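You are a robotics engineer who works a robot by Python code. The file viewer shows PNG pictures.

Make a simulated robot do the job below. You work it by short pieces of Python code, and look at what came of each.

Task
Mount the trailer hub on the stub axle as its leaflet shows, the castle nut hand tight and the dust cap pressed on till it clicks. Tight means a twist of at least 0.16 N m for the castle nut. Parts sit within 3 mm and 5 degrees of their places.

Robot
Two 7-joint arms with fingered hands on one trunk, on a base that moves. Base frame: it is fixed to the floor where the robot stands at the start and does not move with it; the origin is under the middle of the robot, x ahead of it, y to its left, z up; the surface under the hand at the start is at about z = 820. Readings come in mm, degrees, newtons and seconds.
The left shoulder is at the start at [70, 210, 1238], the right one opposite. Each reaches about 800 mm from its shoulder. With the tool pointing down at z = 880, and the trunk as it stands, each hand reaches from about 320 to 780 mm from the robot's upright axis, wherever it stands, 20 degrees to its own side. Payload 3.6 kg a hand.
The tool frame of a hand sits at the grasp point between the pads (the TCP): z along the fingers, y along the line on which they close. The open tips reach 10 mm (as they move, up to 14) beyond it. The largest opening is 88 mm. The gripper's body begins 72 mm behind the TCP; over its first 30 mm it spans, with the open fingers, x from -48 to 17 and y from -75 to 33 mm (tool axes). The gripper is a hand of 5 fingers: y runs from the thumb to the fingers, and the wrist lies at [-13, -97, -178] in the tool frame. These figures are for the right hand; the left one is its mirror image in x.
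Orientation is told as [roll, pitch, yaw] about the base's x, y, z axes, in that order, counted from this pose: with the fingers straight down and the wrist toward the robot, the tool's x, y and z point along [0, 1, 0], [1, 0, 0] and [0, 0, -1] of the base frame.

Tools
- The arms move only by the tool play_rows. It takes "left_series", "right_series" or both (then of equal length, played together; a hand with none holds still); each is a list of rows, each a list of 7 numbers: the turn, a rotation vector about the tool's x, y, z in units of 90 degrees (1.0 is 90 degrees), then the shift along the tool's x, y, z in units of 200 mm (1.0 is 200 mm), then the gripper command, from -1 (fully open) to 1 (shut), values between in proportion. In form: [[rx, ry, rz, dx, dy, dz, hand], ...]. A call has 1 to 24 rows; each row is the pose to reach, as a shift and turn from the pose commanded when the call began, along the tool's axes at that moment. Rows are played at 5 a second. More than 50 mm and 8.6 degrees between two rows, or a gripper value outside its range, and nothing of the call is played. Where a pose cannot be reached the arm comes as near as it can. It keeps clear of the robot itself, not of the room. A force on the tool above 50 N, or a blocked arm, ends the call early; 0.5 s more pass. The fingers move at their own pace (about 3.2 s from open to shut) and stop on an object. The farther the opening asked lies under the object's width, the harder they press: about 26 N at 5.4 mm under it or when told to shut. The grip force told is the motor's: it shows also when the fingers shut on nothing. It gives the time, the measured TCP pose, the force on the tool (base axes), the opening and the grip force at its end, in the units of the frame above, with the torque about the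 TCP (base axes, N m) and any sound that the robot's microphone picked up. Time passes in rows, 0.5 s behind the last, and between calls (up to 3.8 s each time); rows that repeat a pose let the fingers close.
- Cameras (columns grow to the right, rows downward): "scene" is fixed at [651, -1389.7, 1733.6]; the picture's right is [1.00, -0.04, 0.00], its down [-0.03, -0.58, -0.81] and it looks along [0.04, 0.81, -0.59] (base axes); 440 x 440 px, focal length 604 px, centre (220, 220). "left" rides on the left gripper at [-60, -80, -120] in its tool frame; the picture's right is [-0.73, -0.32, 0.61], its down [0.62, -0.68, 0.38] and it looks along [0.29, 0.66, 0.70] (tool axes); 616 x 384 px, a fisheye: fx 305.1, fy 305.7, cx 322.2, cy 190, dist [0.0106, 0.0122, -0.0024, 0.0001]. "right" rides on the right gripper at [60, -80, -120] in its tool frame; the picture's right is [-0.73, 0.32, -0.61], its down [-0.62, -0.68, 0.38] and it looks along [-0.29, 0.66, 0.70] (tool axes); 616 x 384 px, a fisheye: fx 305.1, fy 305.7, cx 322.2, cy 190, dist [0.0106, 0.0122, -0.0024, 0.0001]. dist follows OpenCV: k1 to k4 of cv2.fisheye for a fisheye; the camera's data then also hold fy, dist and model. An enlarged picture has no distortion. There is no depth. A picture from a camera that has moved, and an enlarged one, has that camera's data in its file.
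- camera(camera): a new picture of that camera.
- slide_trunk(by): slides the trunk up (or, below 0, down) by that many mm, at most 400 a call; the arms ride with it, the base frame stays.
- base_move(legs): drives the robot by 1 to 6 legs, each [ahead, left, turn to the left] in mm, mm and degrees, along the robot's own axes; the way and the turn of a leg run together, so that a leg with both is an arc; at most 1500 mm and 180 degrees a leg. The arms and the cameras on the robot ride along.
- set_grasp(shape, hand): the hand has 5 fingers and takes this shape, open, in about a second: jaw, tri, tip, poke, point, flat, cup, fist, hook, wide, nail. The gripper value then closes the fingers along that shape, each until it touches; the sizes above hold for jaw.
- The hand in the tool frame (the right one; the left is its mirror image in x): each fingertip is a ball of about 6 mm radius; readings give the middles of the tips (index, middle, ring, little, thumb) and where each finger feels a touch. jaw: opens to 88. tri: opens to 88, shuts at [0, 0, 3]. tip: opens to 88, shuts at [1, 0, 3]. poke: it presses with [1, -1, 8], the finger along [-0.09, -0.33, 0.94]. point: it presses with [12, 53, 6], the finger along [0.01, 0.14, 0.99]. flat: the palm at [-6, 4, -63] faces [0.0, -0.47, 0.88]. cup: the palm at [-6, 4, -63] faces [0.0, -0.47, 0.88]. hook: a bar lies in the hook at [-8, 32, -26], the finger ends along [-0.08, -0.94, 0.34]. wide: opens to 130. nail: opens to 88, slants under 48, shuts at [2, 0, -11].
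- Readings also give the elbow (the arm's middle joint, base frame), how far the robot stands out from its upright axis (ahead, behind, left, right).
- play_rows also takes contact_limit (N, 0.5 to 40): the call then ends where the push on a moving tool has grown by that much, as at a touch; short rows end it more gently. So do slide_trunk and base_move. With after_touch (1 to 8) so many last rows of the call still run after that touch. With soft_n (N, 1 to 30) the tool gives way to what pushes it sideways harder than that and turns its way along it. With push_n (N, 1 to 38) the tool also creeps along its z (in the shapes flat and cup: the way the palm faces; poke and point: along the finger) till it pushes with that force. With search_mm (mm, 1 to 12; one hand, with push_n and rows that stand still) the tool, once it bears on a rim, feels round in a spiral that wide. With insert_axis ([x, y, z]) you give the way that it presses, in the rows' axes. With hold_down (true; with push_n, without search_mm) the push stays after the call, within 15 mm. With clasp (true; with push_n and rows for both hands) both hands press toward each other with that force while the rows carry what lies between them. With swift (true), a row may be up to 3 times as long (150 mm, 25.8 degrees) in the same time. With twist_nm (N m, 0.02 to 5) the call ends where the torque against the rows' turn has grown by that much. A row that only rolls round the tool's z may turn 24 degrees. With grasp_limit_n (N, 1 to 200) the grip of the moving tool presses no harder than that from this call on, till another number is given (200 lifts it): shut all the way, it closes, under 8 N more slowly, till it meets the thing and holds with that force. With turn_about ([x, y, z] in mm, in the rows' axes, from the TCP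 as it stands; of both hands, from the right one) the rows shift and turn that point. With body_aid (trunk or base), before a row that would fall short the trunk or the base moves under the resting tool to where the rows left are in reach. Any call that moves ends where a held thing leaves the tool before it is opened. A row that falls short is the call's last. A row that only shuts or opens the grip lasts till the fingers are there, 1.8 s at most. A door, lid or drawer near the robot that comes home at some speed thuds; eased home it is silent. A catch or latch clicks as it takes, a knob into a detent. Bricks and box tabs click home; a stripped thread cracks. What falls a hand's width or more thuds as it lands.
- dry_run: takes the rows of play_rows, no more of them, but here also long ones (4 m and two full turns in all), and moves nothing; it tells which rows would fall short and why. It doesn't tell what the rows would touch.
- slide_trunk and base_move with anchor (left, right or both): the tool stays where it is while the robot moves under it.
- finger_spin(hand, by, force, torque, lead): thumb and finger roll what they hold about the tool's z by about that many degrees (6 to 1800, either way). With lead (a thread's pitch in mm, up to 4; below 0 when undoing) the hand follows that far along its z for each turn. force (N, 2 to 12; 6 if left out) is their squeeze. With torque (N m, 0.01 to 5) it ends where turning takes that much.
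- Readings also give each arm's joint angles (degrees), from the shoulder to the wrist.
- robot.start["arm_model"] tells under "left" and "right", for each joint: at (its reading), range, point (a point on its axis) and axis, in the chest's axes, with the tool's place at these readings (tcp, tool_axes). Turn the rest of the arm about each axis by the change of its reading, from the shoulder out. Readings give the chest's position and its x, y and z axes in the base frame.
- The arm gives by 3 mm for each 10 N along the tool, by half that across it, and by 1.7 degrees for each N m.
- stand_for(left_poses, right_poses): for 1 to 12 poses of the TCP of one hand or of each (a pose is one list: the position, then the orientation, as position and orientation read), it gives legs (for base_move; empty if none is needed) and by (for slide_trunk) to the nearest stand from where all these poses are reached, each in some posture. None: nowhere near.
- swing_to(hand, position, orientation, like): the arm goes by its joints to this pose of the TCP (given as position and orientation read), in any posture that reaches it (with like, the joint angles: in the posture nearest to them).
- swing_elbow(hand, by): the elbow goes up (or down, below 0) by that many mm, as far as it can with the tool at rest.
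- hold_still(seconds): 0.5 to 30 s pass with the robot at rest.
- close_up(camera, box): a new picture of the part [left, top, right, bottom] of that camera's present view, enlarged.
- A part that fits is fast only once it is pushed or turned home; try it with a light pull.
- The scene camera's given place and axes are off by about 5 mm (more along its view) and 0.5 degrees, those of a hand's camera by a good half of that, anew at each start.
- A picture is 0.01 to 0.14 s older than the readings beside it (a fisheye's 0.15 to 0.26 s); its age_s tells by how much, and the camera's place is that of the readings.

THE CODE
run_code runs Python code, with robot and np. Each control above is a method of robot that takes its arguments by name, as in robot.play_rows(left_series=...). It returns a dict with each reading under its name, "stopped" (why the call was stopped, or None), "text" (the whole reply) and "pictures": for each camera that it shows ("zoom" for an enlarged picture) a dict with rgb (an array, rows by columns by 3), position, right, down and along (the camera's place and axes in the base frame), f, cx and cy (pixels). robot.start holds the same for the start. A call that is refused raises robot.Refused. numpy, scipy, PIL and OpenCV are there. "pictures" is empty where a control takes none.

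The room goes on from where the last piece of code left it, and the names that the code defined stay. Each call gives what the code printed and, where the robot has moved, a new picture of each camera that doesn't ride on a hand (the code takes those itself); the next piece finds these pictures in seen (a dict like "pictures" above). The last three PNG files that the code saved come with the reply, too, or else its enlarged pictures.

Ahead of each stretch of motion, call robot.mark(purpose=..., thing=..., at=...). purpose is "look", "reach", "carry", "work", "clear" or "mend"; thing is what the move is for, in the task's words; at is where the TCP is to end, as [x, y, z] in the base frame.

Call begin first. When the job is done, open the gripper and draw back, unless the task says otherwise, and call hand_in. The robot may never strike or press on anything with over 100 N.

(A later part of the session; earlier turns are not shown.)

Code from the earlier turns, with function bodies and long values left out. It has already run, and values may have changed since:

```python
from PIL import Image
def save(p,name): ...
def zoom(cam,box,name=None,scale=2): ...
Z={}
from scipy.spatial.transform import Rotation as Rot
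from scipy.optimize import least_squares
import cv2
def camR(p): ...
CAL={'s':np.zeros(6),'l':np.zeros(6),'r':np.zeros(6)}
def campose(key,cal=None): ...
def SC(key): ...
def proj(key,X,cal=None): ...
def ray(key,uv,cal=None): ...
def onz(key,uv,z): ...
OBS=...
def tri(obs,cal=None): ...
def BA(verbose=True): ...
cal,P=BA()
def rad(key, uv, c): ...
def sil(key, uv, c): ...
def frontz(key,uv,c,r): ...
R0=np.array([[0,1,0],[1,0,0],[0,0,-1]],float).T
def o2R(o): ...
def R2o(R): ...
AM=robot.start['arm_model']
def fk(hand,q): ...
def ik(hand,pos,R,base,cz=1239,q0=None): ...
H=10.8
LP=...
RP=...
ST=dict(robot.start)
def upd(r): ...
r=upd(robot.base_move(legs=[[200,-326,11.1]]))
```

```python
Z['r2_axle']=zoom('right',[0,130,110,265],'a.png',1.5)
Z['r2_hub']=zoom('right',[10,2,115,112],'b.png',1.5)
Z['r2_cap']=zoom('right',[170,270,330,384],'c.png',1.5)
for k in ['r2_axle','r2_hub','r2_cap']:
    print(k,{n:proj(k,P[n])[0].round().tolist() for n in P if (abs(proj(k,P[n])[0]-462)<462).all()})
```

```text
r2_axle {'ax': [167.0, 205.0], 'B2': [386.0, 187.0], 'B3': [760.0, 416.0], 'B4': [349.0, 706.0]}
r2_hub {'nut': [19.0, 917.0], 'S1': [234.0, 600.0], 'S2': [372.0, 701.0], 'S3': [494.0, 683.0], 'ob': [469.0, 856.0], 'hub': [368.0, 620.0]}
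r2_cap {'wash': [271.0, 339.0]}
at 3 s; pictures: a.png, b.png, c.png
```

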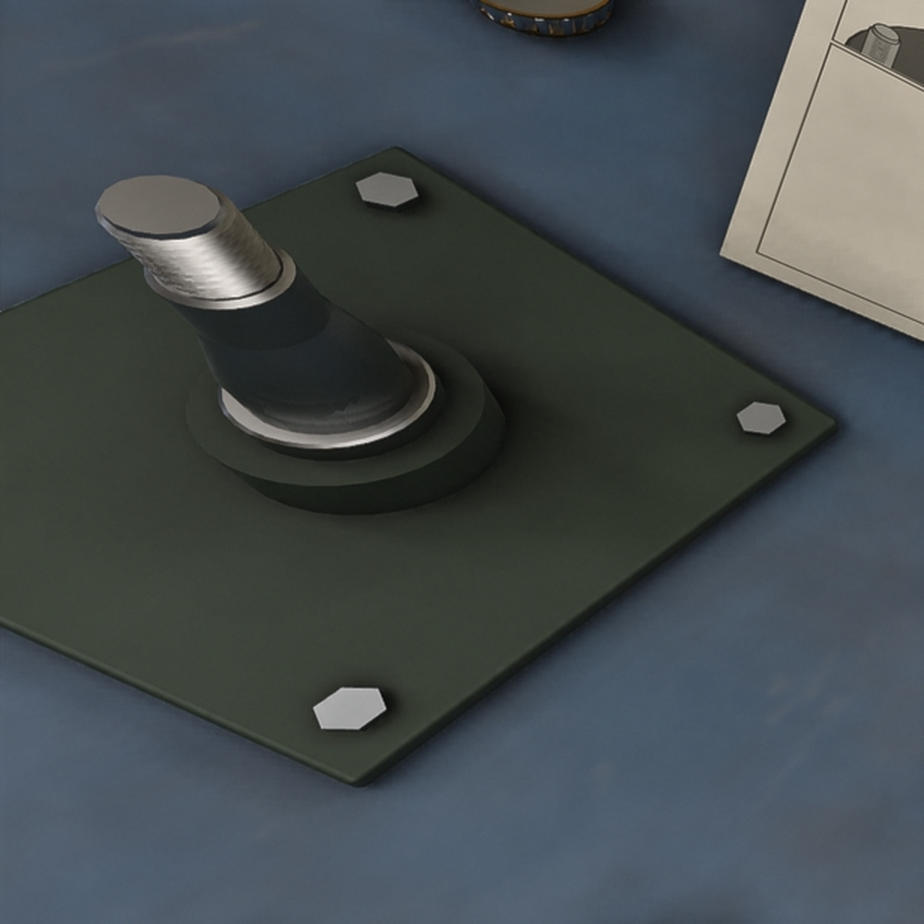

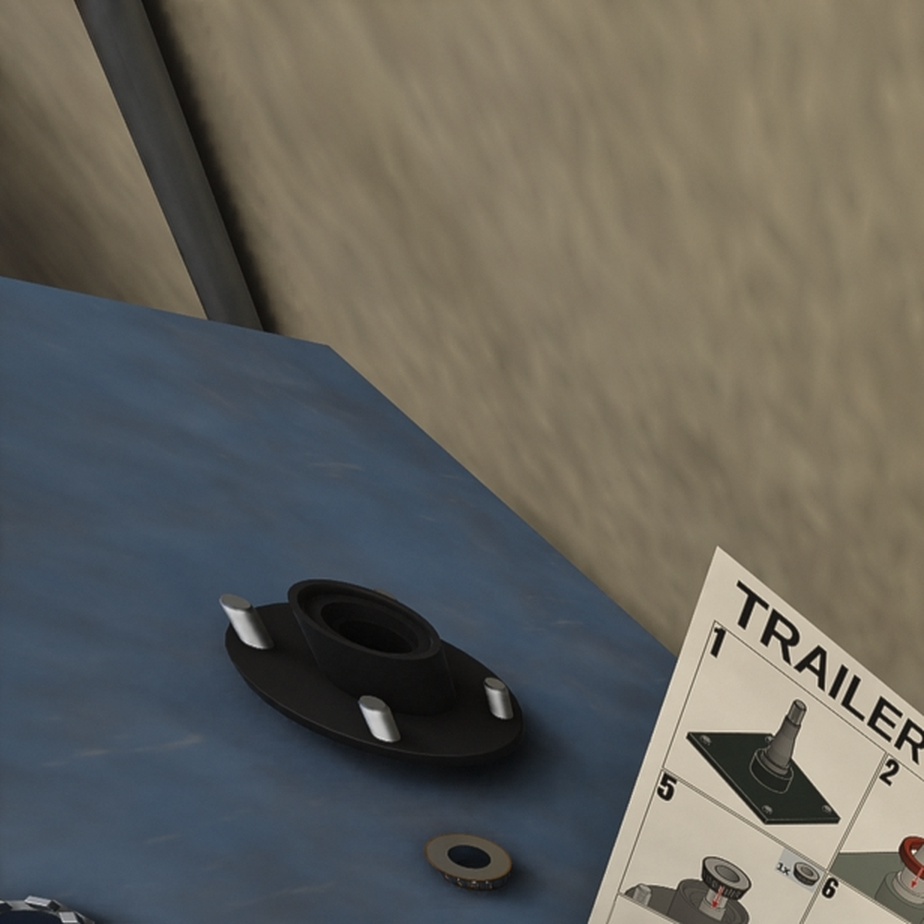

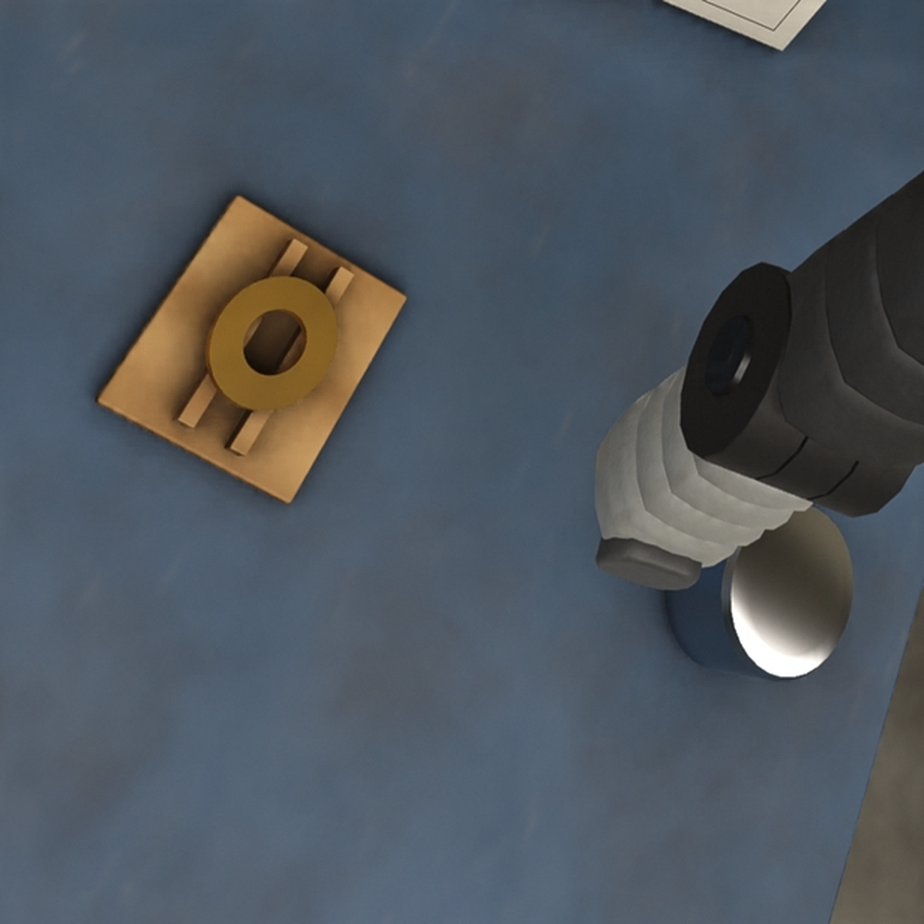

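```python
def add(key,d):
    for n,(u,v) in d.items(): OBS.setdefault(n,[]).append((key,u,v))
add('l2_axle',{'ax':(316.5,278),'B1':(323,637.5),'B2':(73.5,341.5),'B3':(365.5,155),'B4':(708,439)})
add('l2_hub',{'B2':(892,335),'nut':(775.7,752.8),'S1':(91.5,368),'S2':(263,238.5),'S3':(172,76),'ob':(572.5,196.5),'hub':(105,203)})
add('r2_wash',{'ib':(242,523.5),'wash':(816,364)})
add('r2_axle',{'ax':(160,205),'B2':(386.5,188.5),'B3':(761,417.5),'B4':(350,708)})
add('r2_hub',{'S1':(235,601),'S2':(372,702),'S3':(495,683.5),'ob':(469,857)})
add('r2_cap',{'cap':(792,590)}); add('s_cap',{'cap':(455,364)})
STN={}
TCPC={'l':np.array([[-0.73,-0.32,0.61],[0.62,-0.68,0.38],[0.29,0.66,0.70]])@np.array([60,80,120.]),'r':np.array([[-0.73,0.32,-0.61],[-0.62,-0.68,0.38],[-0.29,0.66,0.70]])@np.array([-60,80,120.])}
def campose(key,cal=None):
    p=Z[key]; C=(cal or CAL); c=C[key[0]]
    if '_R' not in p: p['_R']=camR(p)
    R=p['_R']; t=np.array(p['position'],float)
    e=C.get('#'+key.split('_')[0])
    if e is not None:
        dR=Rot.from_rotvec(np.radians(e[3:])).as_matrix(); a=TCPC[key[0]]
        t=t+R@(e[:3]+a-dR@a); R=R@dR
    return t+R@c[:3], R@Rot.from_rotvec(np.radians(c[3:])).as_matrix()
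EXTRA=[]
def BA(verbose=True):
    names=list(OBS); keys=sorted({k for o in OBS.values() for k,_,_ in o}); sts=sorted({'#'+k.split('_')[0] for k in keys if k[0]!='s'})
    cn=['s','l','r']+sts; n0=6*len(cn)
    x0=np.r_[np.concatenate([CAL.get(c,np.zeros(6)) for c in cn]),np.concatenate([tri(OBS[n]) for n in names])]
    def un(x): return {c:x[6*i:6*i+6] for i,c in enumerate(cn)},{n:x[n0+3*i:n0+3+3*i] for i,n in enumerate(names)}
    D={}
    for n in names:
        for k,u,v in OBS[n]:
            p=Z[k]; s=SC(k); d=np.array([(u/s-p['cx'])/p['f'],(v/s-p['cy'])/p['f'],1]); D[n,k]=d/np.linalg.norm(d)
    def f(x):
        cal,P=un(x); r=[cal['s']/np.array([4,4,7,.4,.4,.4]),cal['l']/np.array([2,2,3,.25,.25,.25]),cal['r']/np.array([2,2,3,.25,.25,.25])]
        for s in sts: r.append(cal[s]/np.array([.4,.4,.4,.1,.1,.1]))
        cp={k:campose(k,cal) for k in keys}
        for n in names:
            for k,u,v in OBS[n]:
                t,R=cp[k]; d=R@D[n,k]; e=P[n]-t; r.append((e-d*(e@d))/(0.6 if n in('hub','cap') else 0.2))
        B=np.array([P['B%d'%i] for i in (1,2,3,4)])
        r.append((B[:,2]-B[:,2].mean())/0.1); r.append((B.mean(0)[:2]-P['ax'][:2])/0.1)
        S=np.array([P['S%d'%i] for i in (1,2,3)]); r.append((S[:,2]-S[:,2].mean())/0.1)
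        for g in EXTRA: r.append(np.atleast_1d(g(cal,P)))
        return np.concatenate(r)
    s=least_squares(f,x0); cal,P=un(s.x)
    cov=np.linalg.inv(s.jac.T@s.jac); sd=np.sqrt(np.diag(cov)); CS,SD=un(sd)
    if verbose:
        print('cost',s.cost); 
        for k in cal: print(k,cal[k].round(2),CS[k].round(2) if k[0]!='#' else '')
        for n in P: print(n,P[n].round(1),SD[n].round(1),'maxres',max(np.abs(proj(k,P[n],cal)[0]-[u,v]).max() for k,u,v in OBS[n]).round(1))
    return cal,P
cal,P=BA(); CAL.update(cal)
from scipy.spatial.transform import Slerp
GR={'left':-1.0,'right':-1.0}
def pose(h): return np.array(ST[h+'_position'],float),o2R(ST[h+'_orientation'])
def g4(w): return float(np.clip(1-2*w/88.0,-1,1))
def mkrows(h,poses,grips):
    p0,Rc=pose(h)
    return [list(map(float,np.r_[Rot.from_matrix(Rc.T@R).as_rotvec(degrees=True)/90,Rc.T@(p-p0)/200,g])) for (p,R),g in zip(poses,grips)]
def path(h,wps,R1=None,g=None,step=38,astep=7,rnd=40,nmin=1,rspan=(0,1),ease=True):
    p0,Rc=pose(h); R1=Rc if R1 is None else R1
    pts=[p0]+[np.array(w,float) for w in wps]; dense=[pts[0]]
    for i in range(1,len(pts)-1):
        a,b,c=pts[i-1],pts[i],pts[i+1]; la,lc=np.linalg.norm(b-a),np.linalg.norm(c-b)
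        s=b+(a-b)*min(rnd/la,.5); e=b+(c-b)*min(rnd/lc,.5)
        dense+=[(1-t)**2*s+2*t*(1-t)*b+t*t*e for t in np.linspace(0,1,12)]
    dense=np.array(dense+[pts[-1]]); L=np.r_[0,np.cumsum(np.linalg.norm(np.diff(dense,axis=0),axis=1)+1e-9)]
    rv=Rot.from_matrix(R1@Rc.T).as_rotvec(); ang=np.degrees(np.linalg.norm(rv))
    n=max(nmin,1)
    while True:
        w=np.array([min(1,(i+1)/2.5,(n-i)/2.5) if ease else 1 for i in range(n)]); u=np.cumsum(w)/w.sum(); du=(w/w.sum()).max()
        if du*L[-1]<=step and du*ang/(rspan[1]-rspan[0])<=astep: break
        n+=1
    poses=[(np.array([np.interp(t*L[-1],L,dense[:,k]) for k in range(3)]),Rot.from_rotvec(rv*np.clip((t-rspan[0])/(rspan[1]-rspan[0]),0,1)).as_matrix()@Rc) for t in u]
    return mkrows(h,poses,[GR[h] if g is None else g]*n)
def brief(r,h):
    o='right' if h=='left' else 'left'
    print('\n'.join(l for l in r['text'].split('\n') if not l.startswith((o+'_','trunk travel','robot x','stands out','chest axes'))))
def play(h,rows,quiet=False,**kw):
    r=upd(robot.play_rows(**{h+'_series':rows},**kw)); GR[h]=rows[-1][6]
    if not quiet: brief(r,h)
    return r
def dry(h,rows): print(len(rows),robot.dry_run(**{h+'_series':rows})['text'])
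dry('left',path('left',[[582,157,900]],o2R([-28,0,H])))
```

```text
cost 40.86560400063708
s [ 3.36 -5.09  6.66  0.03  0.36 -0.49] [2.5  2.18 3.17 0.07 0.08 0.08]
l [ 1.72 -1.15 -7.24 -0.22 -0.02  0.17] [1.42 1.37 1.79 0.09 0.09 0.1 ]
r [-2.24 -0.22  3.45 -0.13  0.21  0.45] [1.46 1.43 1.78 0.1  0.09 0.09]
#l [-0.26  0.22  0.26 -0.1  -0.05 -0.06] 
#l2 [ 0.32 -0.26 -0.39  0.06  0.03  0.09] 
#r [ 0.4   0.21 -0.34 -0.03  0.13  0.01] 
#r2 [-0.49 -0.22  0.4   0.01 -0.09  0.05] 
ax [ 706.1 -213.4  959.4] [1.5 1.4 1.7] maxres 2.9
B1 [ 641.  -169.4  840.9] [1.5 1.4 1.8] maxres 1.4
B2 [ 750.2 -148.4  840.9] [1.5 1.4 1.8] maxres 0.9
B3 [ 771.2 -257.5  841. ] [1.5 1.4 1.8] maxres 0.9
B4 [ 662.2 -278.4  840.9] [1.5 1.4 1.8] maxres 1.5
nut [667.2 -78.6 842.5] [1.5 1.3 1.9] maxres 0.4
S1 [823.2  63.7 880.3] [1.5 1.3 1.9] maxres 0.6
S2 [836.7  -6.2 880.3] [1.5 1.3 1.9] maxres 0.9
S3 [906.6   7.1 880.3] [1.5 1.3 1.9] maxres 1.0
ob [822.6 -89.3 841.8] [1.5 1.3 1.9] maxres 0.9
seal [580.4 155.7 835.7] [1.5 1.4 2. ] maxres 0.6
ib [ 645.5 -398.1  842.9] [1.6 1.5 1.8] maxres 0.6
wash [ 782.1 -501.8  842.9] [1.6 1.6 1.8] maxres 0.6
hub [864.8  35.4 896.9] [1.6 1.4 1.9] maxres 2.3
cap [ 821.7 -668.6  865. ] [1.8 1.9 1.9] maxres 1.8
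12 every row is in reach
left fingertips at the last pose, as now bent (base frame): [[631.0, 160.0, 901.0], [629.0, 171.0, 894.0], [627.0, 185.0, 890.0], [621.0, 203.0, 898.0], [533.0, 146.0, 900.0]]
at 3 s; pictures: scene
```

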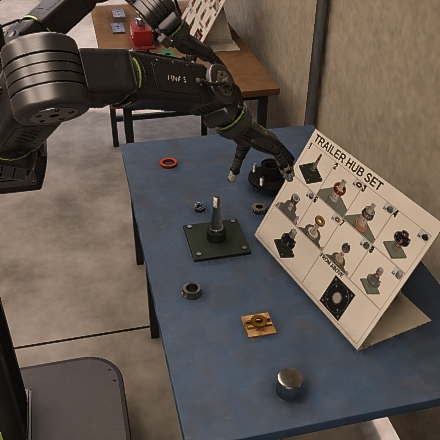

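```python
robot.mark(purpose='reach',thing='seal',at=[580,156,835])
r=upd(robot.set_grasp(shape='tip',hand='left')); brief(r,'left')
save(robot.camera(camera='left')['pictures']['left'],'left.png')
Z['l2_f']=zoom('left',[200,130,430,360],'a.png',1.5)
def tips(h):
    p,R=pose(h); return p+np.array(ST[h+'_fingertips'])@R.T
def show(key,name,circles=(),pts=(),balls=(),gain=1.0):
    s=SC(key); im=cv2.resize(np.asarray(Z[key]['rgb']).astype(np.uint8),None,fx=s,fy=s,interpolation=cv2.INTER_CUBIC)
    if gain!=1: im=(255*(im/255.)**(1/gain)).astype(np.uint8)
    a=np.linspace(0,2*np.pi,60,endpoint=False)
    for c,r in circles:
        for q in proj(key,np.array(c)+r*np.c_[np.cos(a),np.sin(a),0*a]): cv2.circle(im,(int(q[0]),int(q[1])),1,(0,255,0),-1)
    for c in pts:
        q=proj(key,c)[0]; cv2.drawMarker(im,(int(q[0]),int(q[1])),(255,255,0),cv2.MARKER_CROSS,10,1)
    for c,r in balls:
        t,R=campose(key); d=c-t; d/=np.linalg.norm(d); e1=np.cross(d,R[:,1]); e1/=np.linalg.norm(e1); e2=np.cross(d,e1)
        for q in proj(key,c+r*(np.outer(np.cos(a),e1)+np.outer(np.sin(a),e2))): cv2.circle(im,(int(q[0]),int(q[1])),1,(0,255,255),-1)
    Image.fromarray(im).save(name)
show('l2_f','a.png',balls=[(t,6) for t in tips('left')],gain=1.4)
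```

```text
clock: 3.5
left_position: [681.6, -104.0, 1178.1]
left_orientation: [0.1, 0.1, 11.1]
left_wrist_force: [0.2, -0.9, 0.8]
left_wrist_torque: [-0.01, 0.01, -0.01]
left_opening: 86.1
left_gripper_force: 0.1
left_shape: tip
left_fingertips: [[0.4, 48.7, 2.2], [6.2, -2.9, -36.1], [20.7, -5.8, -43.5], [31.5, -6.8, -46.4], [-0.1, -49.9, 1.0]]
left_joint angles: [119.1, 42.6, -99.0, 121.6, 77.4, -81.0, 80.5]
left_elbow: [434.5, 147.7, 1354.4]
chest position: [236.0, -299.2, 1237.9]
at 3 s; pictures: scene, left.png, a.png
```

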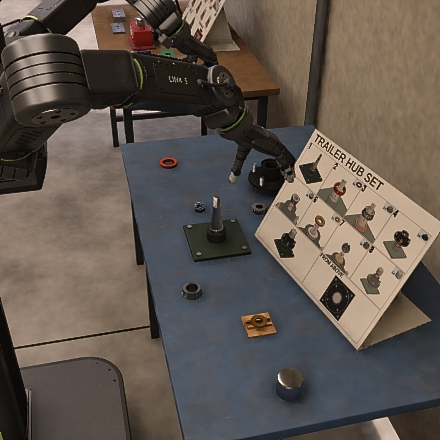

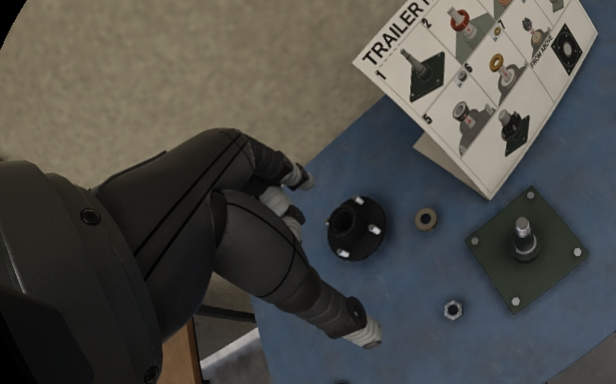

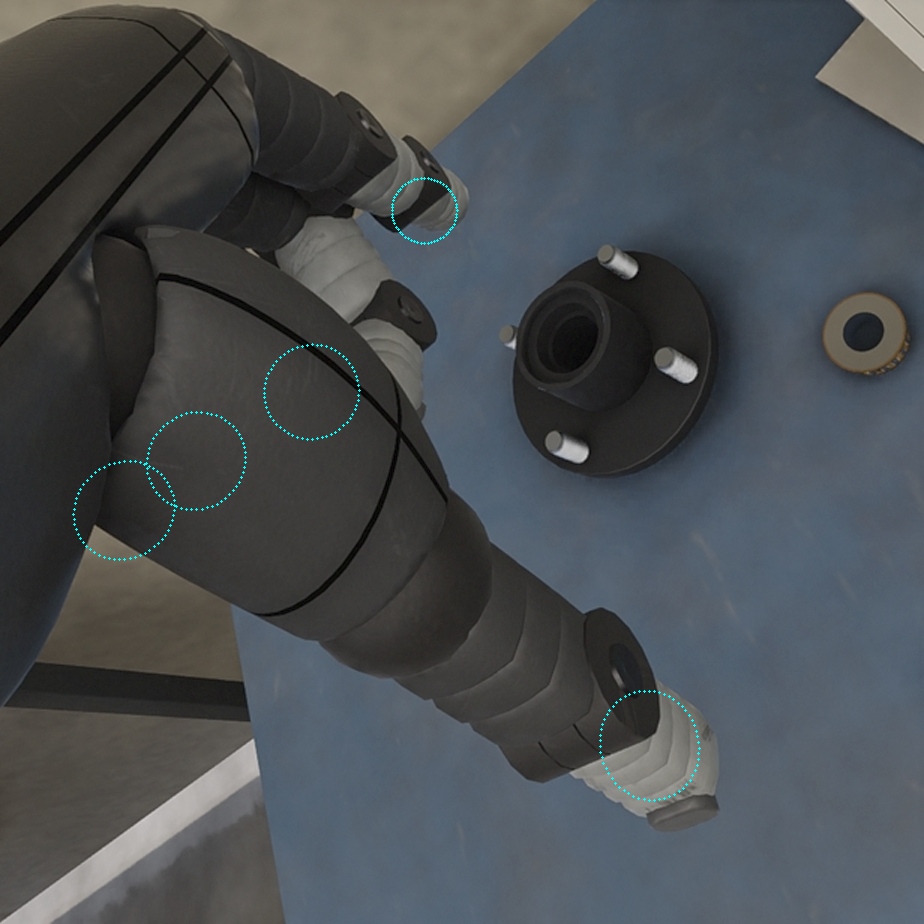

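```python
def gray(key):
    s=SC(key); return cv2.cvtColor(cv2.resize(np.asarray(Z[key]['rgb']).astype(np.uint8),None,fx=s,fy=s,interpolation=cv2.INTER_CUBIC),cv2.COLOR_RGB2GRAY)
BOX={'l2_axle':[460,185,592,317],'l2_hub':[322,185,470,333],'r2_wash':[60,230,230,380],'r2_axle':[0,130,110,265],'r2_hub':[10,2,115,112],'r2_cap':[170,270,330,384]}
for k,b in BOX.items():
    k3=k.replace('2','3'); Z[k3]=zoom('left' if k[0]=='l' else 'right',b)
    g0,g1=gray(k),gray(k3)
    for n in OBS:
        for i,(kk,u,v) in enumerate(OBS[n]):
            if kk==k:
                w=81 if n in('ib','hub','cap','ob','nut','ax','wash') else 35
                q,st,er=cv2.calcOpticalFlowPyrLK(g0,g1,np.array([[[u,v]]],np.float32),None,winSize=(w,w),maxLevel=2)
                OBS[n][i]=(k3,float(q[0,0,0]),float(q[0,0,1])); print(k,n,(q[0,0]-[u,v]).round(1),end='; ')
    print()
for k in ('#l2','#r2'): CAL.pop(k)
cal,P=BA(); CAL.update(cal)
Z['l3_f']=Z['l2_f']; show('l3_f','a.png',balls=[(t,6) for t in tips('left')],gain=1.4)
Z['r3_f']=zoom('right',[230,140,460,370]); show('r3_f','b.png',balls=[(t,6) for t in tips('right')],gain=1.4)
Z['s_f']=zoom('scene',[220,110,300,190]); show('s_f','c.png',balls=[(t,6) for t in tips('right')],gain=1.4)
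```

```text
l2_axle ax [ 4.7 -6.4]; l2_axle B1 [ 3.3 -4.7]; l2_axle B2 [ 2.8 -3.8]; l2_axle B3 [ 2.9 -3.9]; l2_axle B4 [ 4.1 -4.6]; 
l2_hub B2 [ 4.  -5.3]; l2_hub nut [ 4.  -5.7]; l2_hub S1 [ 2.9 -4.5]; l2_hub S2 [ 3.4 -4.7]; l2_hub S3 [ 3.2 -4.2]; l2_hub ob [ 3.4 -4.6]; l2_hub hub [ 2.9 -4.5]; 
r2_wash ib [5.9 1. ]; r2_wash wash [3.2 0.5]; 
r2_axle ax [12.9  4.4]; r2_axle B2 [6.9 2.7]; r2_axle B3 [5.6 2.1]; r2_axle B4 [10.6  0.4]; 
r2_hub S1 [3.4 2.3]; r2_hub S2 [3.3 2.1]; r2_hub S3 [2.8 1.8]; r2_hub ob [2.5 1.3]; 
r2_cap cap [ 0.6 -3.5]; 
cost 43.97031644316782
s [ 5.58 -1.89 -3.73 -0.01  0.38 -0.49] [2.51 2.18 3.18 0.07 0.08 0.08]
l [ 0.02  0.69 -6.6  -0.31 -0.03  0.13] [1.42 1.37 1.79 0.09 0.09 0.1 ]
r [-2.01 -0.51  4.16 -0.12  0.16  0.39] [1.46 1.43 1.78 0.1  0.09 0.09]
#l [-0.08  0.09  0.65 -0.12 -0.02 -0.01] 
#l3 [ 0.08 -0.06 -0.77  0.08  0.01  0.04] 
#r [-0.03  0.43  0.03 -0.12  0.05  0.02] 
#r3 [-0.05 -0.45  0.04  0.09 -0.01  0.04] 
ax [ 709.1 -213.3  954.6] [1.5 1.4 1.7] maxres 1.3
B1 [ 643.3 -168.8  834.7] [1.5 1.4 1.8] maxres 1.1
B2 [ 753.5 -147.5  834.7] [1.5 1.4 1.8] maxres 0.8
B3 [ 774.7 -257.6  834.8] [1.5 1.4 1.8] maxres 0.8
B4 [ 664.7 -278.9  834.7] [1.5 1.4 1.8] maxres 2.5
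nut [669.7 -77.  836.2] [1.5 1.3 1.9] maxres 0.3
S1 [827.4  67.  874.2] [1.5 1.3 1.9] maxres 0.7
S2 [840.9  -3.7 874.3] [1.5 1.3 1.9] maxres 1.0
S3 [911.6   9.8 874.2] [1.5 1.3 1.9] maxres 1.0
ob [826.6 -87.6 835.4] [1.5 1.3 1.9] maxres 1.0
seal [582.1 160.2 828.8] [1.5 1.4 2. ] maxres 0.9
ib [ 647.7 -399.8  837.2] [1.6 1.5 1.8] maxres 1.0
wash [ 785.6 -504.3  836.9] [1.6 1.6 1.8] maxres 0.8
hub [869.4  38.4 891. ] [1.6 1.4 2. ] maxres 2.1
cap [ 825.9 -671.5  857.9] [1.8 1.9 2. ] maxres 1.7
at 3 s; pictures: a.png, b.png, c.png
```

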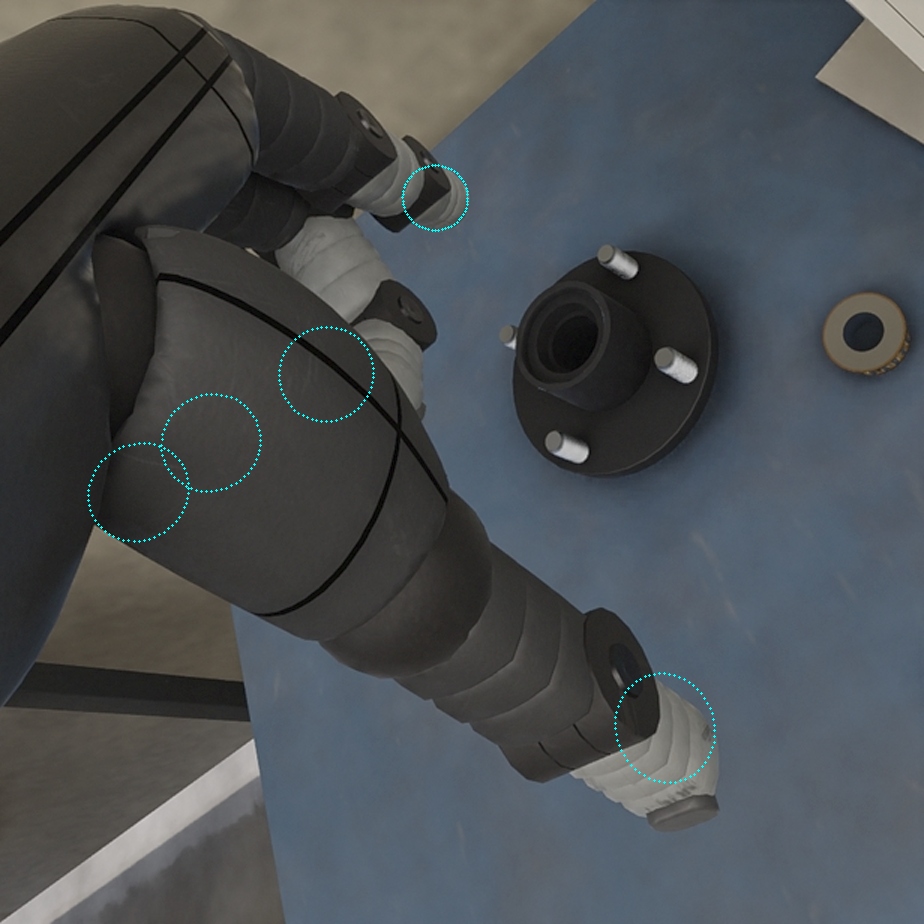

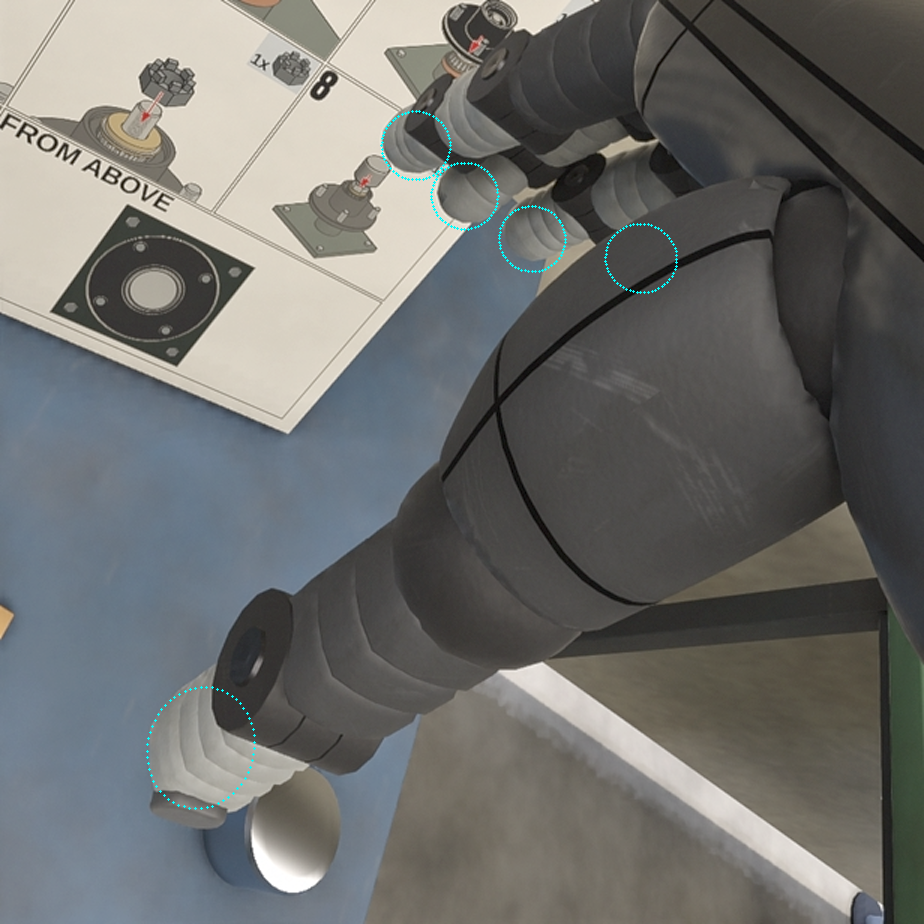

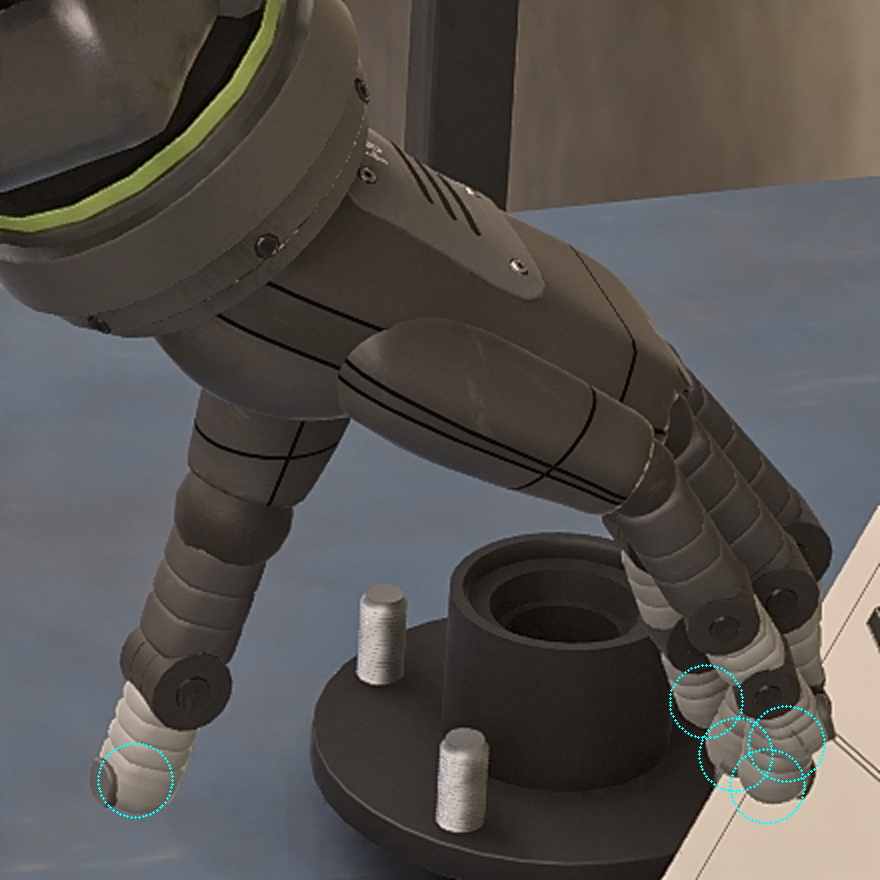

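```python
robot.mark(purpose='reach',thing='seal',at=[582,160,829])
Rseal=o2R([-33,0,H])
rows=path('left',[[582,161,960],[582,161,865]],Rseal,g=g4(70),rnd=70,rspan=(0,.85))
dry('left',rows)
r=play('left',rows)
save(robot.camera(camera='left')['pictures']['left'],'left.png')
def fish(cam,X):
    p=robot.camera(camera=cam)['pictures'][cam]; q=camR(p).T@(np.array(X)-p['position'])
    if cam=='scene': return np.array([p['f']*q[0]/q[2]+p['cx'],p['f']*q[1]/q[2]+p['cy']])
    rr=np.hypot(q[0],q[1]); th=np.arctan2(rr,q[2]); k=p['dist']; td=th*(1+k[0]*th**2+k[1]*th**4+k[2]*th**6+k[3]*th**8)
    return np.array([p['f']*td*q[0]/rr+p['cx'],p['fy']*td*q[1]/rr+p['cy']])
def look(key,X,size):
    cam={'s':'scene','l':'left','r':'right'}[key[0]]; u,v=fish(cam,X); W,Hh=(440,440) if cam=='scene' else (616,384)
    l=int(np.clip(u-size/2,0,W-size)); t=int(np.clip(v-size/2,0,Hh-size))
    Z[key]=zoom(cam,[l,t,l+size,t+size])
    if cam!='scene': Z[key]['tool']=pose(cam); Z[key]['tips']=tips(cam)
look('l4_seal',P['seal']+[0,0,15],170); show('l4_seal','a.png',circles=[(P['seal'],25.3),(P['seal'],17.6)],balls=[(t,6) for t in tips('left')],gain=1.3)
look('s_4',P['seal']+[0,10,50],74); show('s_4','b.png',circles=[(P['seal'],25.3)],balls=[(t,6) for t in tips('left')],gain=1.3)
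```

```text
14 every row is in reach
left fingertips at the last pose, as now bent (base frame): [[626.0, 169.0, 864.0], [571.0, 186.0, 892.0], [565.0, 201.0, 891.0], [562.0, 210.0, 887.0], [530.0, 152.0, 865.0]]
clock: 7.5
left_position: [578.9, 160.0, 863.5]
left_orientation: [-33.0, -0.1, 10.8]
left_wrist_force: [-0.3, -0.9, -0.2]
left_wrist_torque: [0.0, 0.02, 0.02]
left_opening: 71.5
left_gripper_force: 0.0
left_shape: tip
left_fingertips: [[0.2, 40.8, 2.7], [7.4, -3.1, -39.8], [20.9, -5.5, -46.2], [31.0, -6.8, -52.9], [0.2, -42.2, 3.0]]
left_joint angles: [63.4, 84.6, -106.1, 94.8, 165.1, -16.6, -50.9]
left_elbow: [248.4, 224.6, 1206.8]
left joints allow a turn about the tool's z of: [0.0, 0.0]
chest position: [233.2, -297.7, 1238.3]
at 8 s; pictures: scene, left.png, a.png, b.png
```

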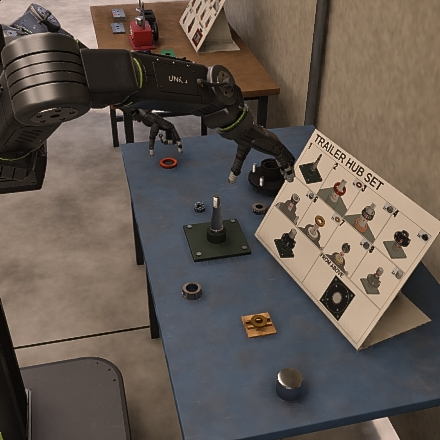

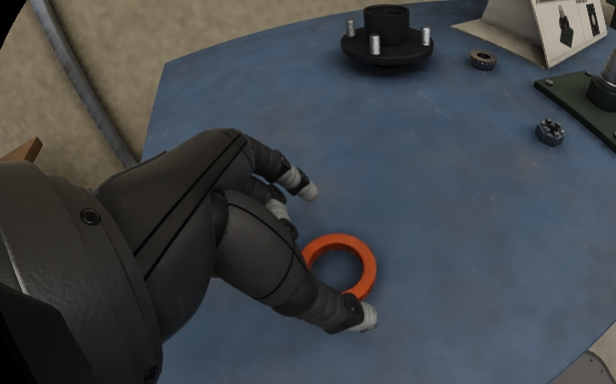

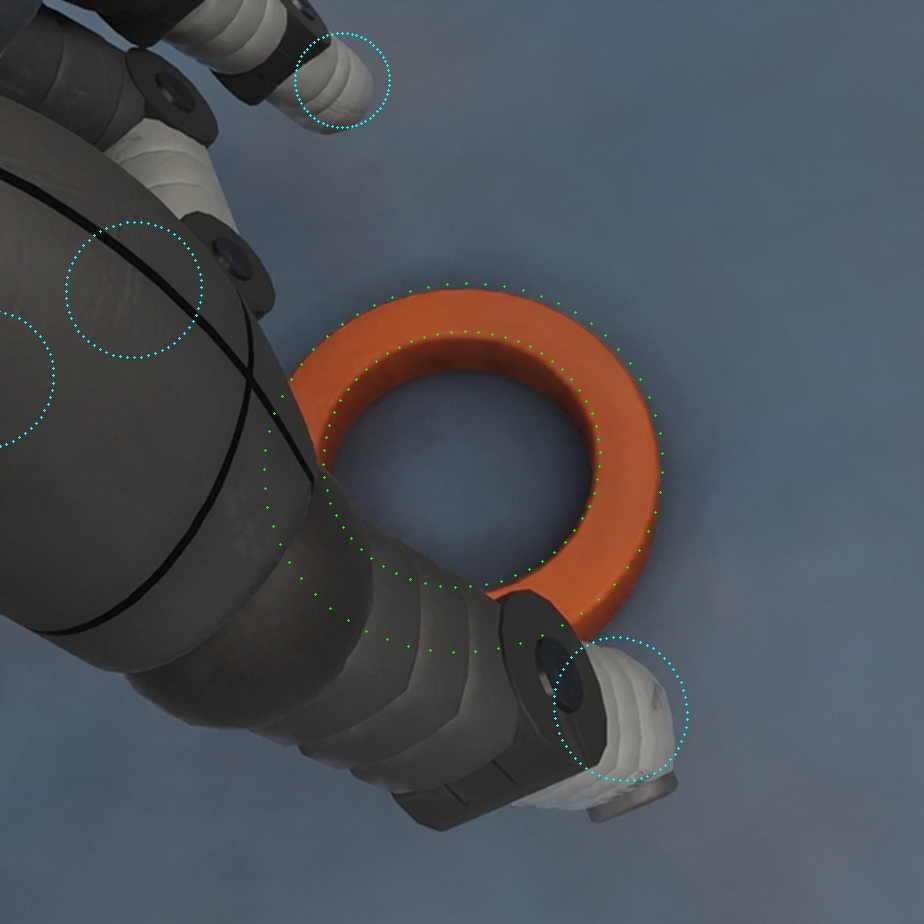

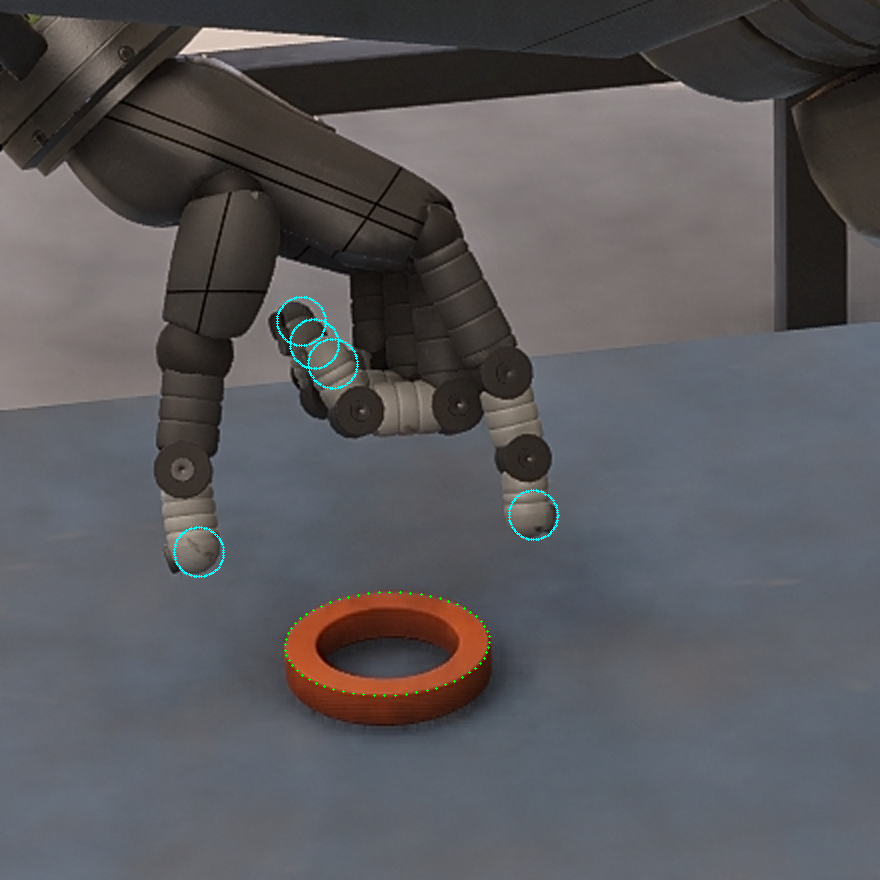

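```python
p,R=pose('left')
print(robot.camera(camera='left')['pictures']['left']['position'],Z['l4_seal']['position'])
for n,a,b in [('DIP',(360,412),(233,258)),('PIP',(460,405),(176,92)),('thumbIP',(182,468),(560,676)),('index',(531,515),(326,87)),('thumb',(194,549),(604,727))]:
    X=tri([('s_4',)+a,('l4_seal',)+b]); print(n,(R.T@(X-p)).round(1),(proj('s_4',X)[0]-a).round(1))
rows=path('left',[[582.7,161.8,829]],Rseal,step=10)
dry('left',rows)
```

```text
[498.2 161.8 996.9] [498.2 161.8 996.9]
DIP [  4.3   2.2 -27.5] [ 1.8 -1.8]
PIP [  5.1  26.9 -26.7] [ 1.1 -1.3]
thumbIP [ -5.7 -44.3 -17.4] [ 0.3 -0.1]
index [ 2.4 40.8  2.2] [ 1.1 -1.3]
thumb [  2.  -43.2   2. ] [ 0.1 -0. ]
6 every row is in reach
left fingertips at the last pose, as now bent (base frame): [[623.0, 169.0, 828.0], [575.0, 191.0, 860.0], [569.0, 204.0, 858.0], [566.0, 215.0, 858.0], [542.0, 154.0, 828.0]]
at 8 s; pictures: scene
```

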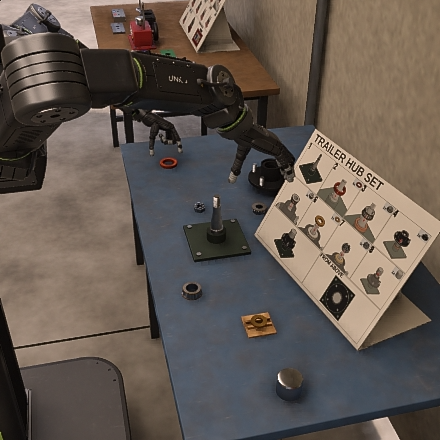

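```python
def reflow(k,k3,b):
    Z[k3]=zoom('left' if k[0]=='l' else 'right',b)
    g0,g1=gray(k),gray(k3)
    for n in OBS:
        for i,(kk,u,v) in enumerate(OBS[n]):
            if kk==k:
                w=81 if n in('ib','hub','cap','ob','nut','ax','wash') else 61
                q,st,er=cv2.calcOpticalFlowPyrLK(g0,g1,np.array([[[u,v]]],np.float32),None,winSize=(w,w),maxLevel=2)
                OBS[n][i]=(k3,float(q[0,0,0]),float(q[0,0,1])); print(k,n,(q[0,0]-[u,v]).round(1),end='; ')
    print()
OBS['B4']=[o if o[0]!='r3_axle' else ('r3_axle',360.3,711.5) for o in OBS['B4']]
for k,b in BOX.items():
    if k[0]=='r': reflow(k.replace('2','3'),k.replace('2','4'),b)
print(Z['r2_axle']['position'],Z['r3_axle']['position'],Z['r4_axle']['position'])
Z['l4_hub']=zoom('left',[335,0,445,100]); Z['l4_nut']=zoom('left',[465,45,580,155])
for k,nm in (('l4_hub','a.png'),('l4_nut','b.png'),('r4_axle','c.png')):
    show(k,nm,gain=1.3)
    print(k,{n:proj(k,P[n])[0].round().tolist() for n in P if (abs(proj(k,P[n])[0]-462)<462).all()})
print([(n,o) for n in OBS for o in OBS[n] if o[0]=='r4_axle'])
```

```text
r3_wash ib [0.9 1.8]; r3_wash wash [0.8 0.9]; 
r3_axle ax [2.7 2.4]; r3_axle B2 [1.5 1.1]; r3_axle B3 [1.5 1.2]; r3_axle B4 [2.  1.6]; 
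r3_hub S1 [ 0.7 -0.1]; r3_hub S2 [ 0.3 -0.3]; r3_hub S3 [0.3 0.1]; r3_hub ob [0.9 0.4]; 
r3_cap cap [ 9.8 10.9]; 
[ 682.7 -423.2 1282.8] [ 684.9 -424.1 1280.7] [ 682.8 -423.1 1282.7]
l4_hub {'S1': [308.0, 399.0], 'S2': [716.0, 291.0], 'S3': [490.0, 180.0], 'hub': [413.0, 167.0]}
l4_nut {'B2': [578.0, 393.0], 'nut': [564.0, 642.0], 'ob': [153.0, 315.0]}
r4_axle {'ax': [198.0, 212.0], 'B2': [408.0, 193.0], 'B3': [776.0, 420.0], 'B4': [373.0, 707.0]}
[('ax', ('r4_axle', 175.561279296875, 211.79112243652344)), ('B2', ('r4_axle', 394.8553161621094, 192.36148071289062)), ('B3', ('r4_axle', 768.0535278320312, 420.78759765625)), ('B4', ('r4_axle', 362.3117980957031, 713.134521484375))]
at 8 s; pictures: a.png, b.png, c.png
```

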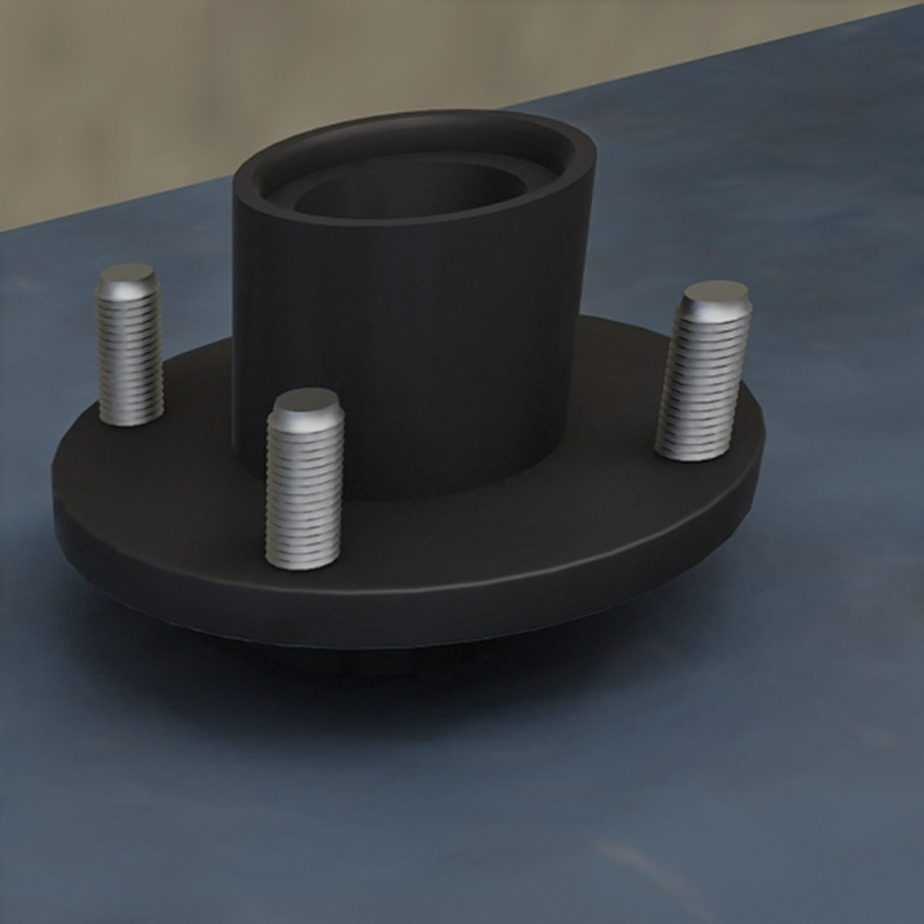

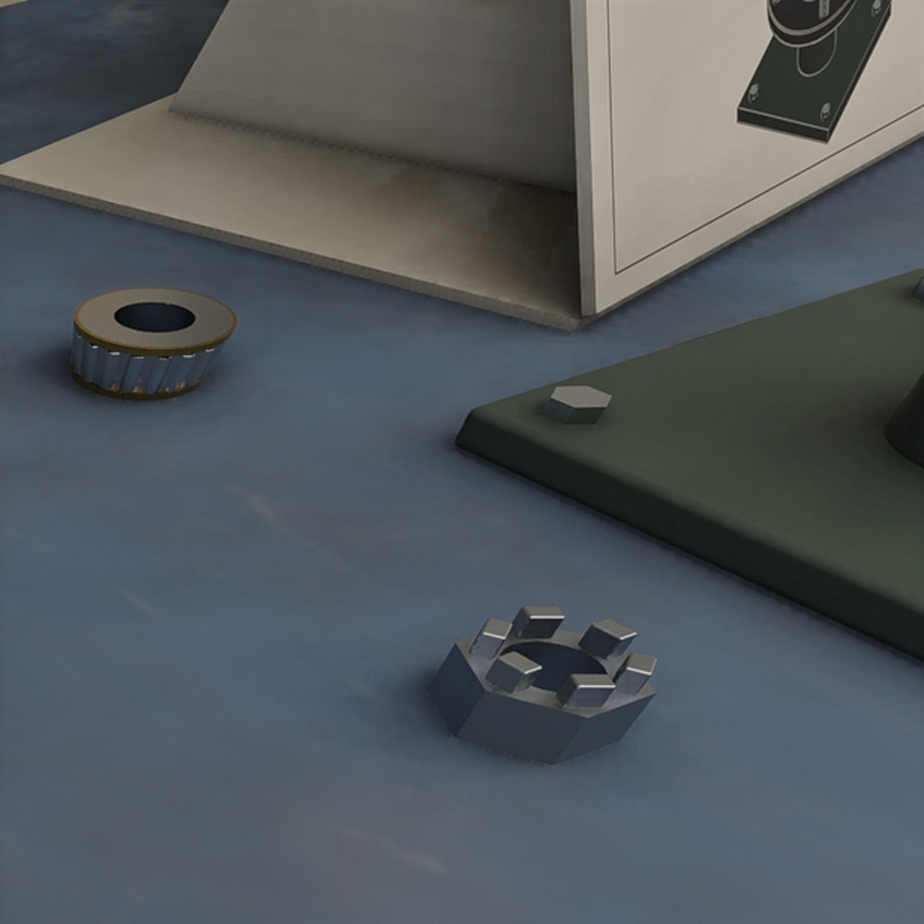

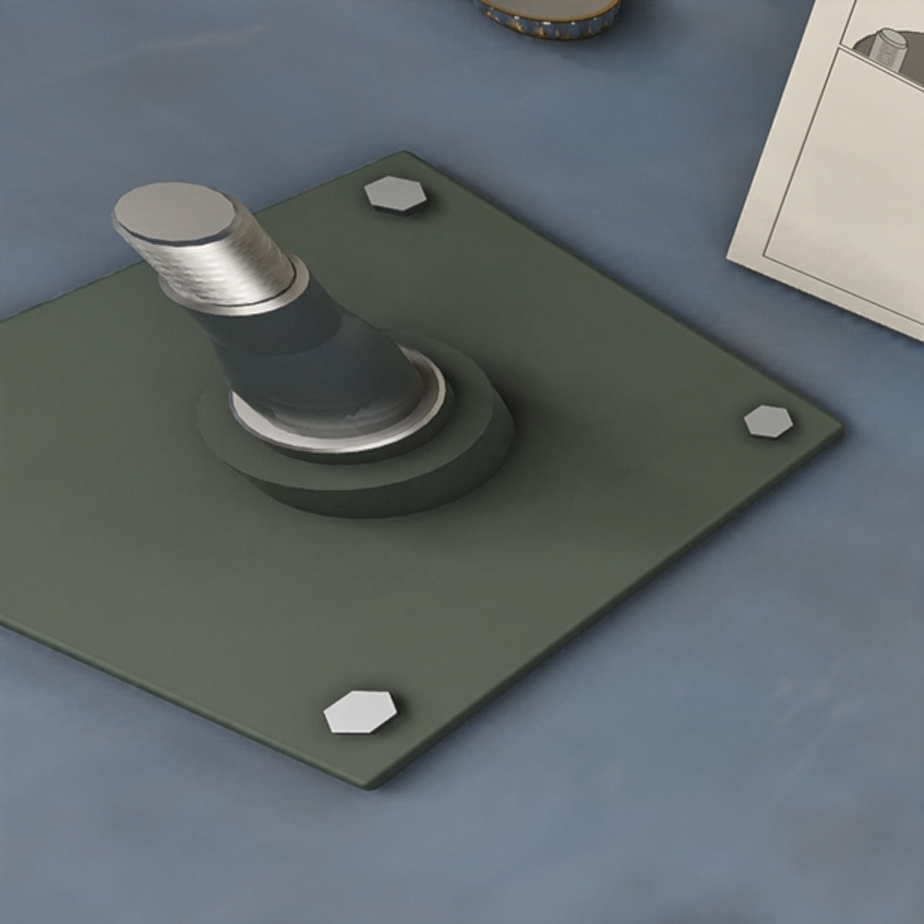

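```python
for k in ('l3_axle','l3_hub'): Z[k]['position']=0.8*np.array(Z['l2_axle']['position'])+0.2*np.array(Z[k]['position'])
def setobs(n,k,u,v): OBS[n]=[o for o in OBS.get(n,[]) if o[0]!=k]+[(k,u,v)]
setobs('B4','r4_axle',360.5,712); setobs('cap','r4_cap',794.5,590.5)
add('l4_hub',{'S1':(306,399),'S2':(716.5,291.5),'hub':(415,167)})
add('l4_nut',{'B2':(580,396.5),'ob':(154.5,316.5),'nut':tuple(np.mean([(543,611),(613,628),(641,662),(592,681),(519,664),(496,628)],0))})
q=proj('l4_seal',P['seal'])[0]+[-1,4]; add('l4_seal',{'seal':tuple(q)})
FT=[]  # fingertip sightings in the hand's own camera
def ftobs(key,X,uv):
    p=Z[key]; FT.append((key[0],camR(p).T@(X-p['position']),np.array([(uv[0]/1.5-p['cx'])/p['f'],(uv[1]/1.5-p['cy'])/p['f'],1])))
tl=tips('left'); ftobs('l4_seal',tl[0],(326,87)); ftobs('l4_seal',tl[4],(606,727))
Z['r4_f']=zoom('right',[230,140,460,370]); tr=tips('right')
for i,uv in ((0,(416,145)),(1,(467,195)),(2,(532,234)),(4,(204,755))): ftobs('r4_f',tr[i],uv)
def ex1(cal,P):
    r=[]
    for c,X,d in FT:
        d=Rot.from_rotvec(np.radians(cal[c][3:])).apply(d/np.linalg.norm(d)); e=X-cal[c][:3]; r.append((e-d*(e@d))/0.6)
    return np.concatenate(r)
EXTRA[:]=[ex1]
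CAL.pop('#r3',None)
cal,P=BA(); CAL.update(cal)
for n,a,b in [('index',(531,515),(326,87)),('thumb',(194,549),(604,727))]:
    X=tri([('s_4',)+a,('l4_seal',)+b]); print(n,(R.T@(X-p)).round(1),(proj('s_4',X)[0]-a).round(1))
show('l4_seal','a.png',circles=[(P['seal'],25.2),(P['seal'],17.4),(P['seal']-[0,0,9],17.4)],balls=[(t,6) for t in tips('left')],gain=1.3)
```

```text
cost 47.64226173080084
s [ 5.47 -1.63  1.84 -0.01  0.4  -0.47] [1.82 1.74 1.89 0.06 0.07 0.07]
l [ 1.74  0.18 -3.41 -0.19  0.02  0.09] [0.45 0.46 0.73 0.08 0.08 0.08]
r [-3.88 -1.04  7.3  -0.21  0.27  0.41] [0.39 0.41 0.74 0.09 0.09 0.08]
#l [-0.24  0.33  0.35 -0.13 -0.06  0.02] 
#l3 [ 0.19 -0.28 -0.37  0.09  0.01  0.04] 
#l4 [ 0.13 -0.29  0.04  0.01  0.04 -0.05] 
#r [ 0.3   0.58 -0.56 -0.01  0.02  0.04] 
#r4 [-0.52 -0.38  0.53 -0.02  0.03  0.  ] 
ax [ 709.5 -213.2  953.9] [0.6 0.4 0.7] maxres 1.3
B1 [ 644.  -168.9  834.6] [0.6 0.4 0.7] maxres 1.3
B2 [ 753.8 -147.8  834.6] [0.6 0.4 0.7] maxres 0.8
B3 [ 774.9 -257.5  834.7] [0.7 0.4 0.7] maxres 0.9
B4 [ 665.2 -278.6  834.6] [0.6 0.4 0.7] maxres 1.7
nut [670.4 -77.6 836.1] [0.6 0.4 0.7] maxres 0.7
S1 [827.5  65.7 874. ] [0.7 0.5 0.8] maxres 1.3
S2 [840.9  -4.7 874.1] [0.7 0.5 0.8] maxres 1.1
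S3 [911.3   8.6 874. ] [0.7 0.5 0.8] maxres 1.1
ob [826.7 -88.4 835.4] [0.7 0.4 0.8] maxres 1.0
seal [583.2 158.2 829.1] [0.6 0.5 0.9] maxres 1.0
ib [ 648.2 -398.9  836.9] [0.7 0.5 0.8] maxres 1.0
wash [ 785.6 -503.2  836.7] [0.8 0.6 0.8] maxres 0.5
hub [869.2  37.  890.8] [0.8 0.6 0.9] maxres 2.1
cap [ 825.4 -670.4  858.3] [1.  0.9 1.1] maxres 2.3
index [ 0.2 41.3  3.3] [ 1.  -1.2]
thumb [ -0.2 -42.    3. ] [ 1.5 -0.6]
at 8 s; pictures: a.png
```

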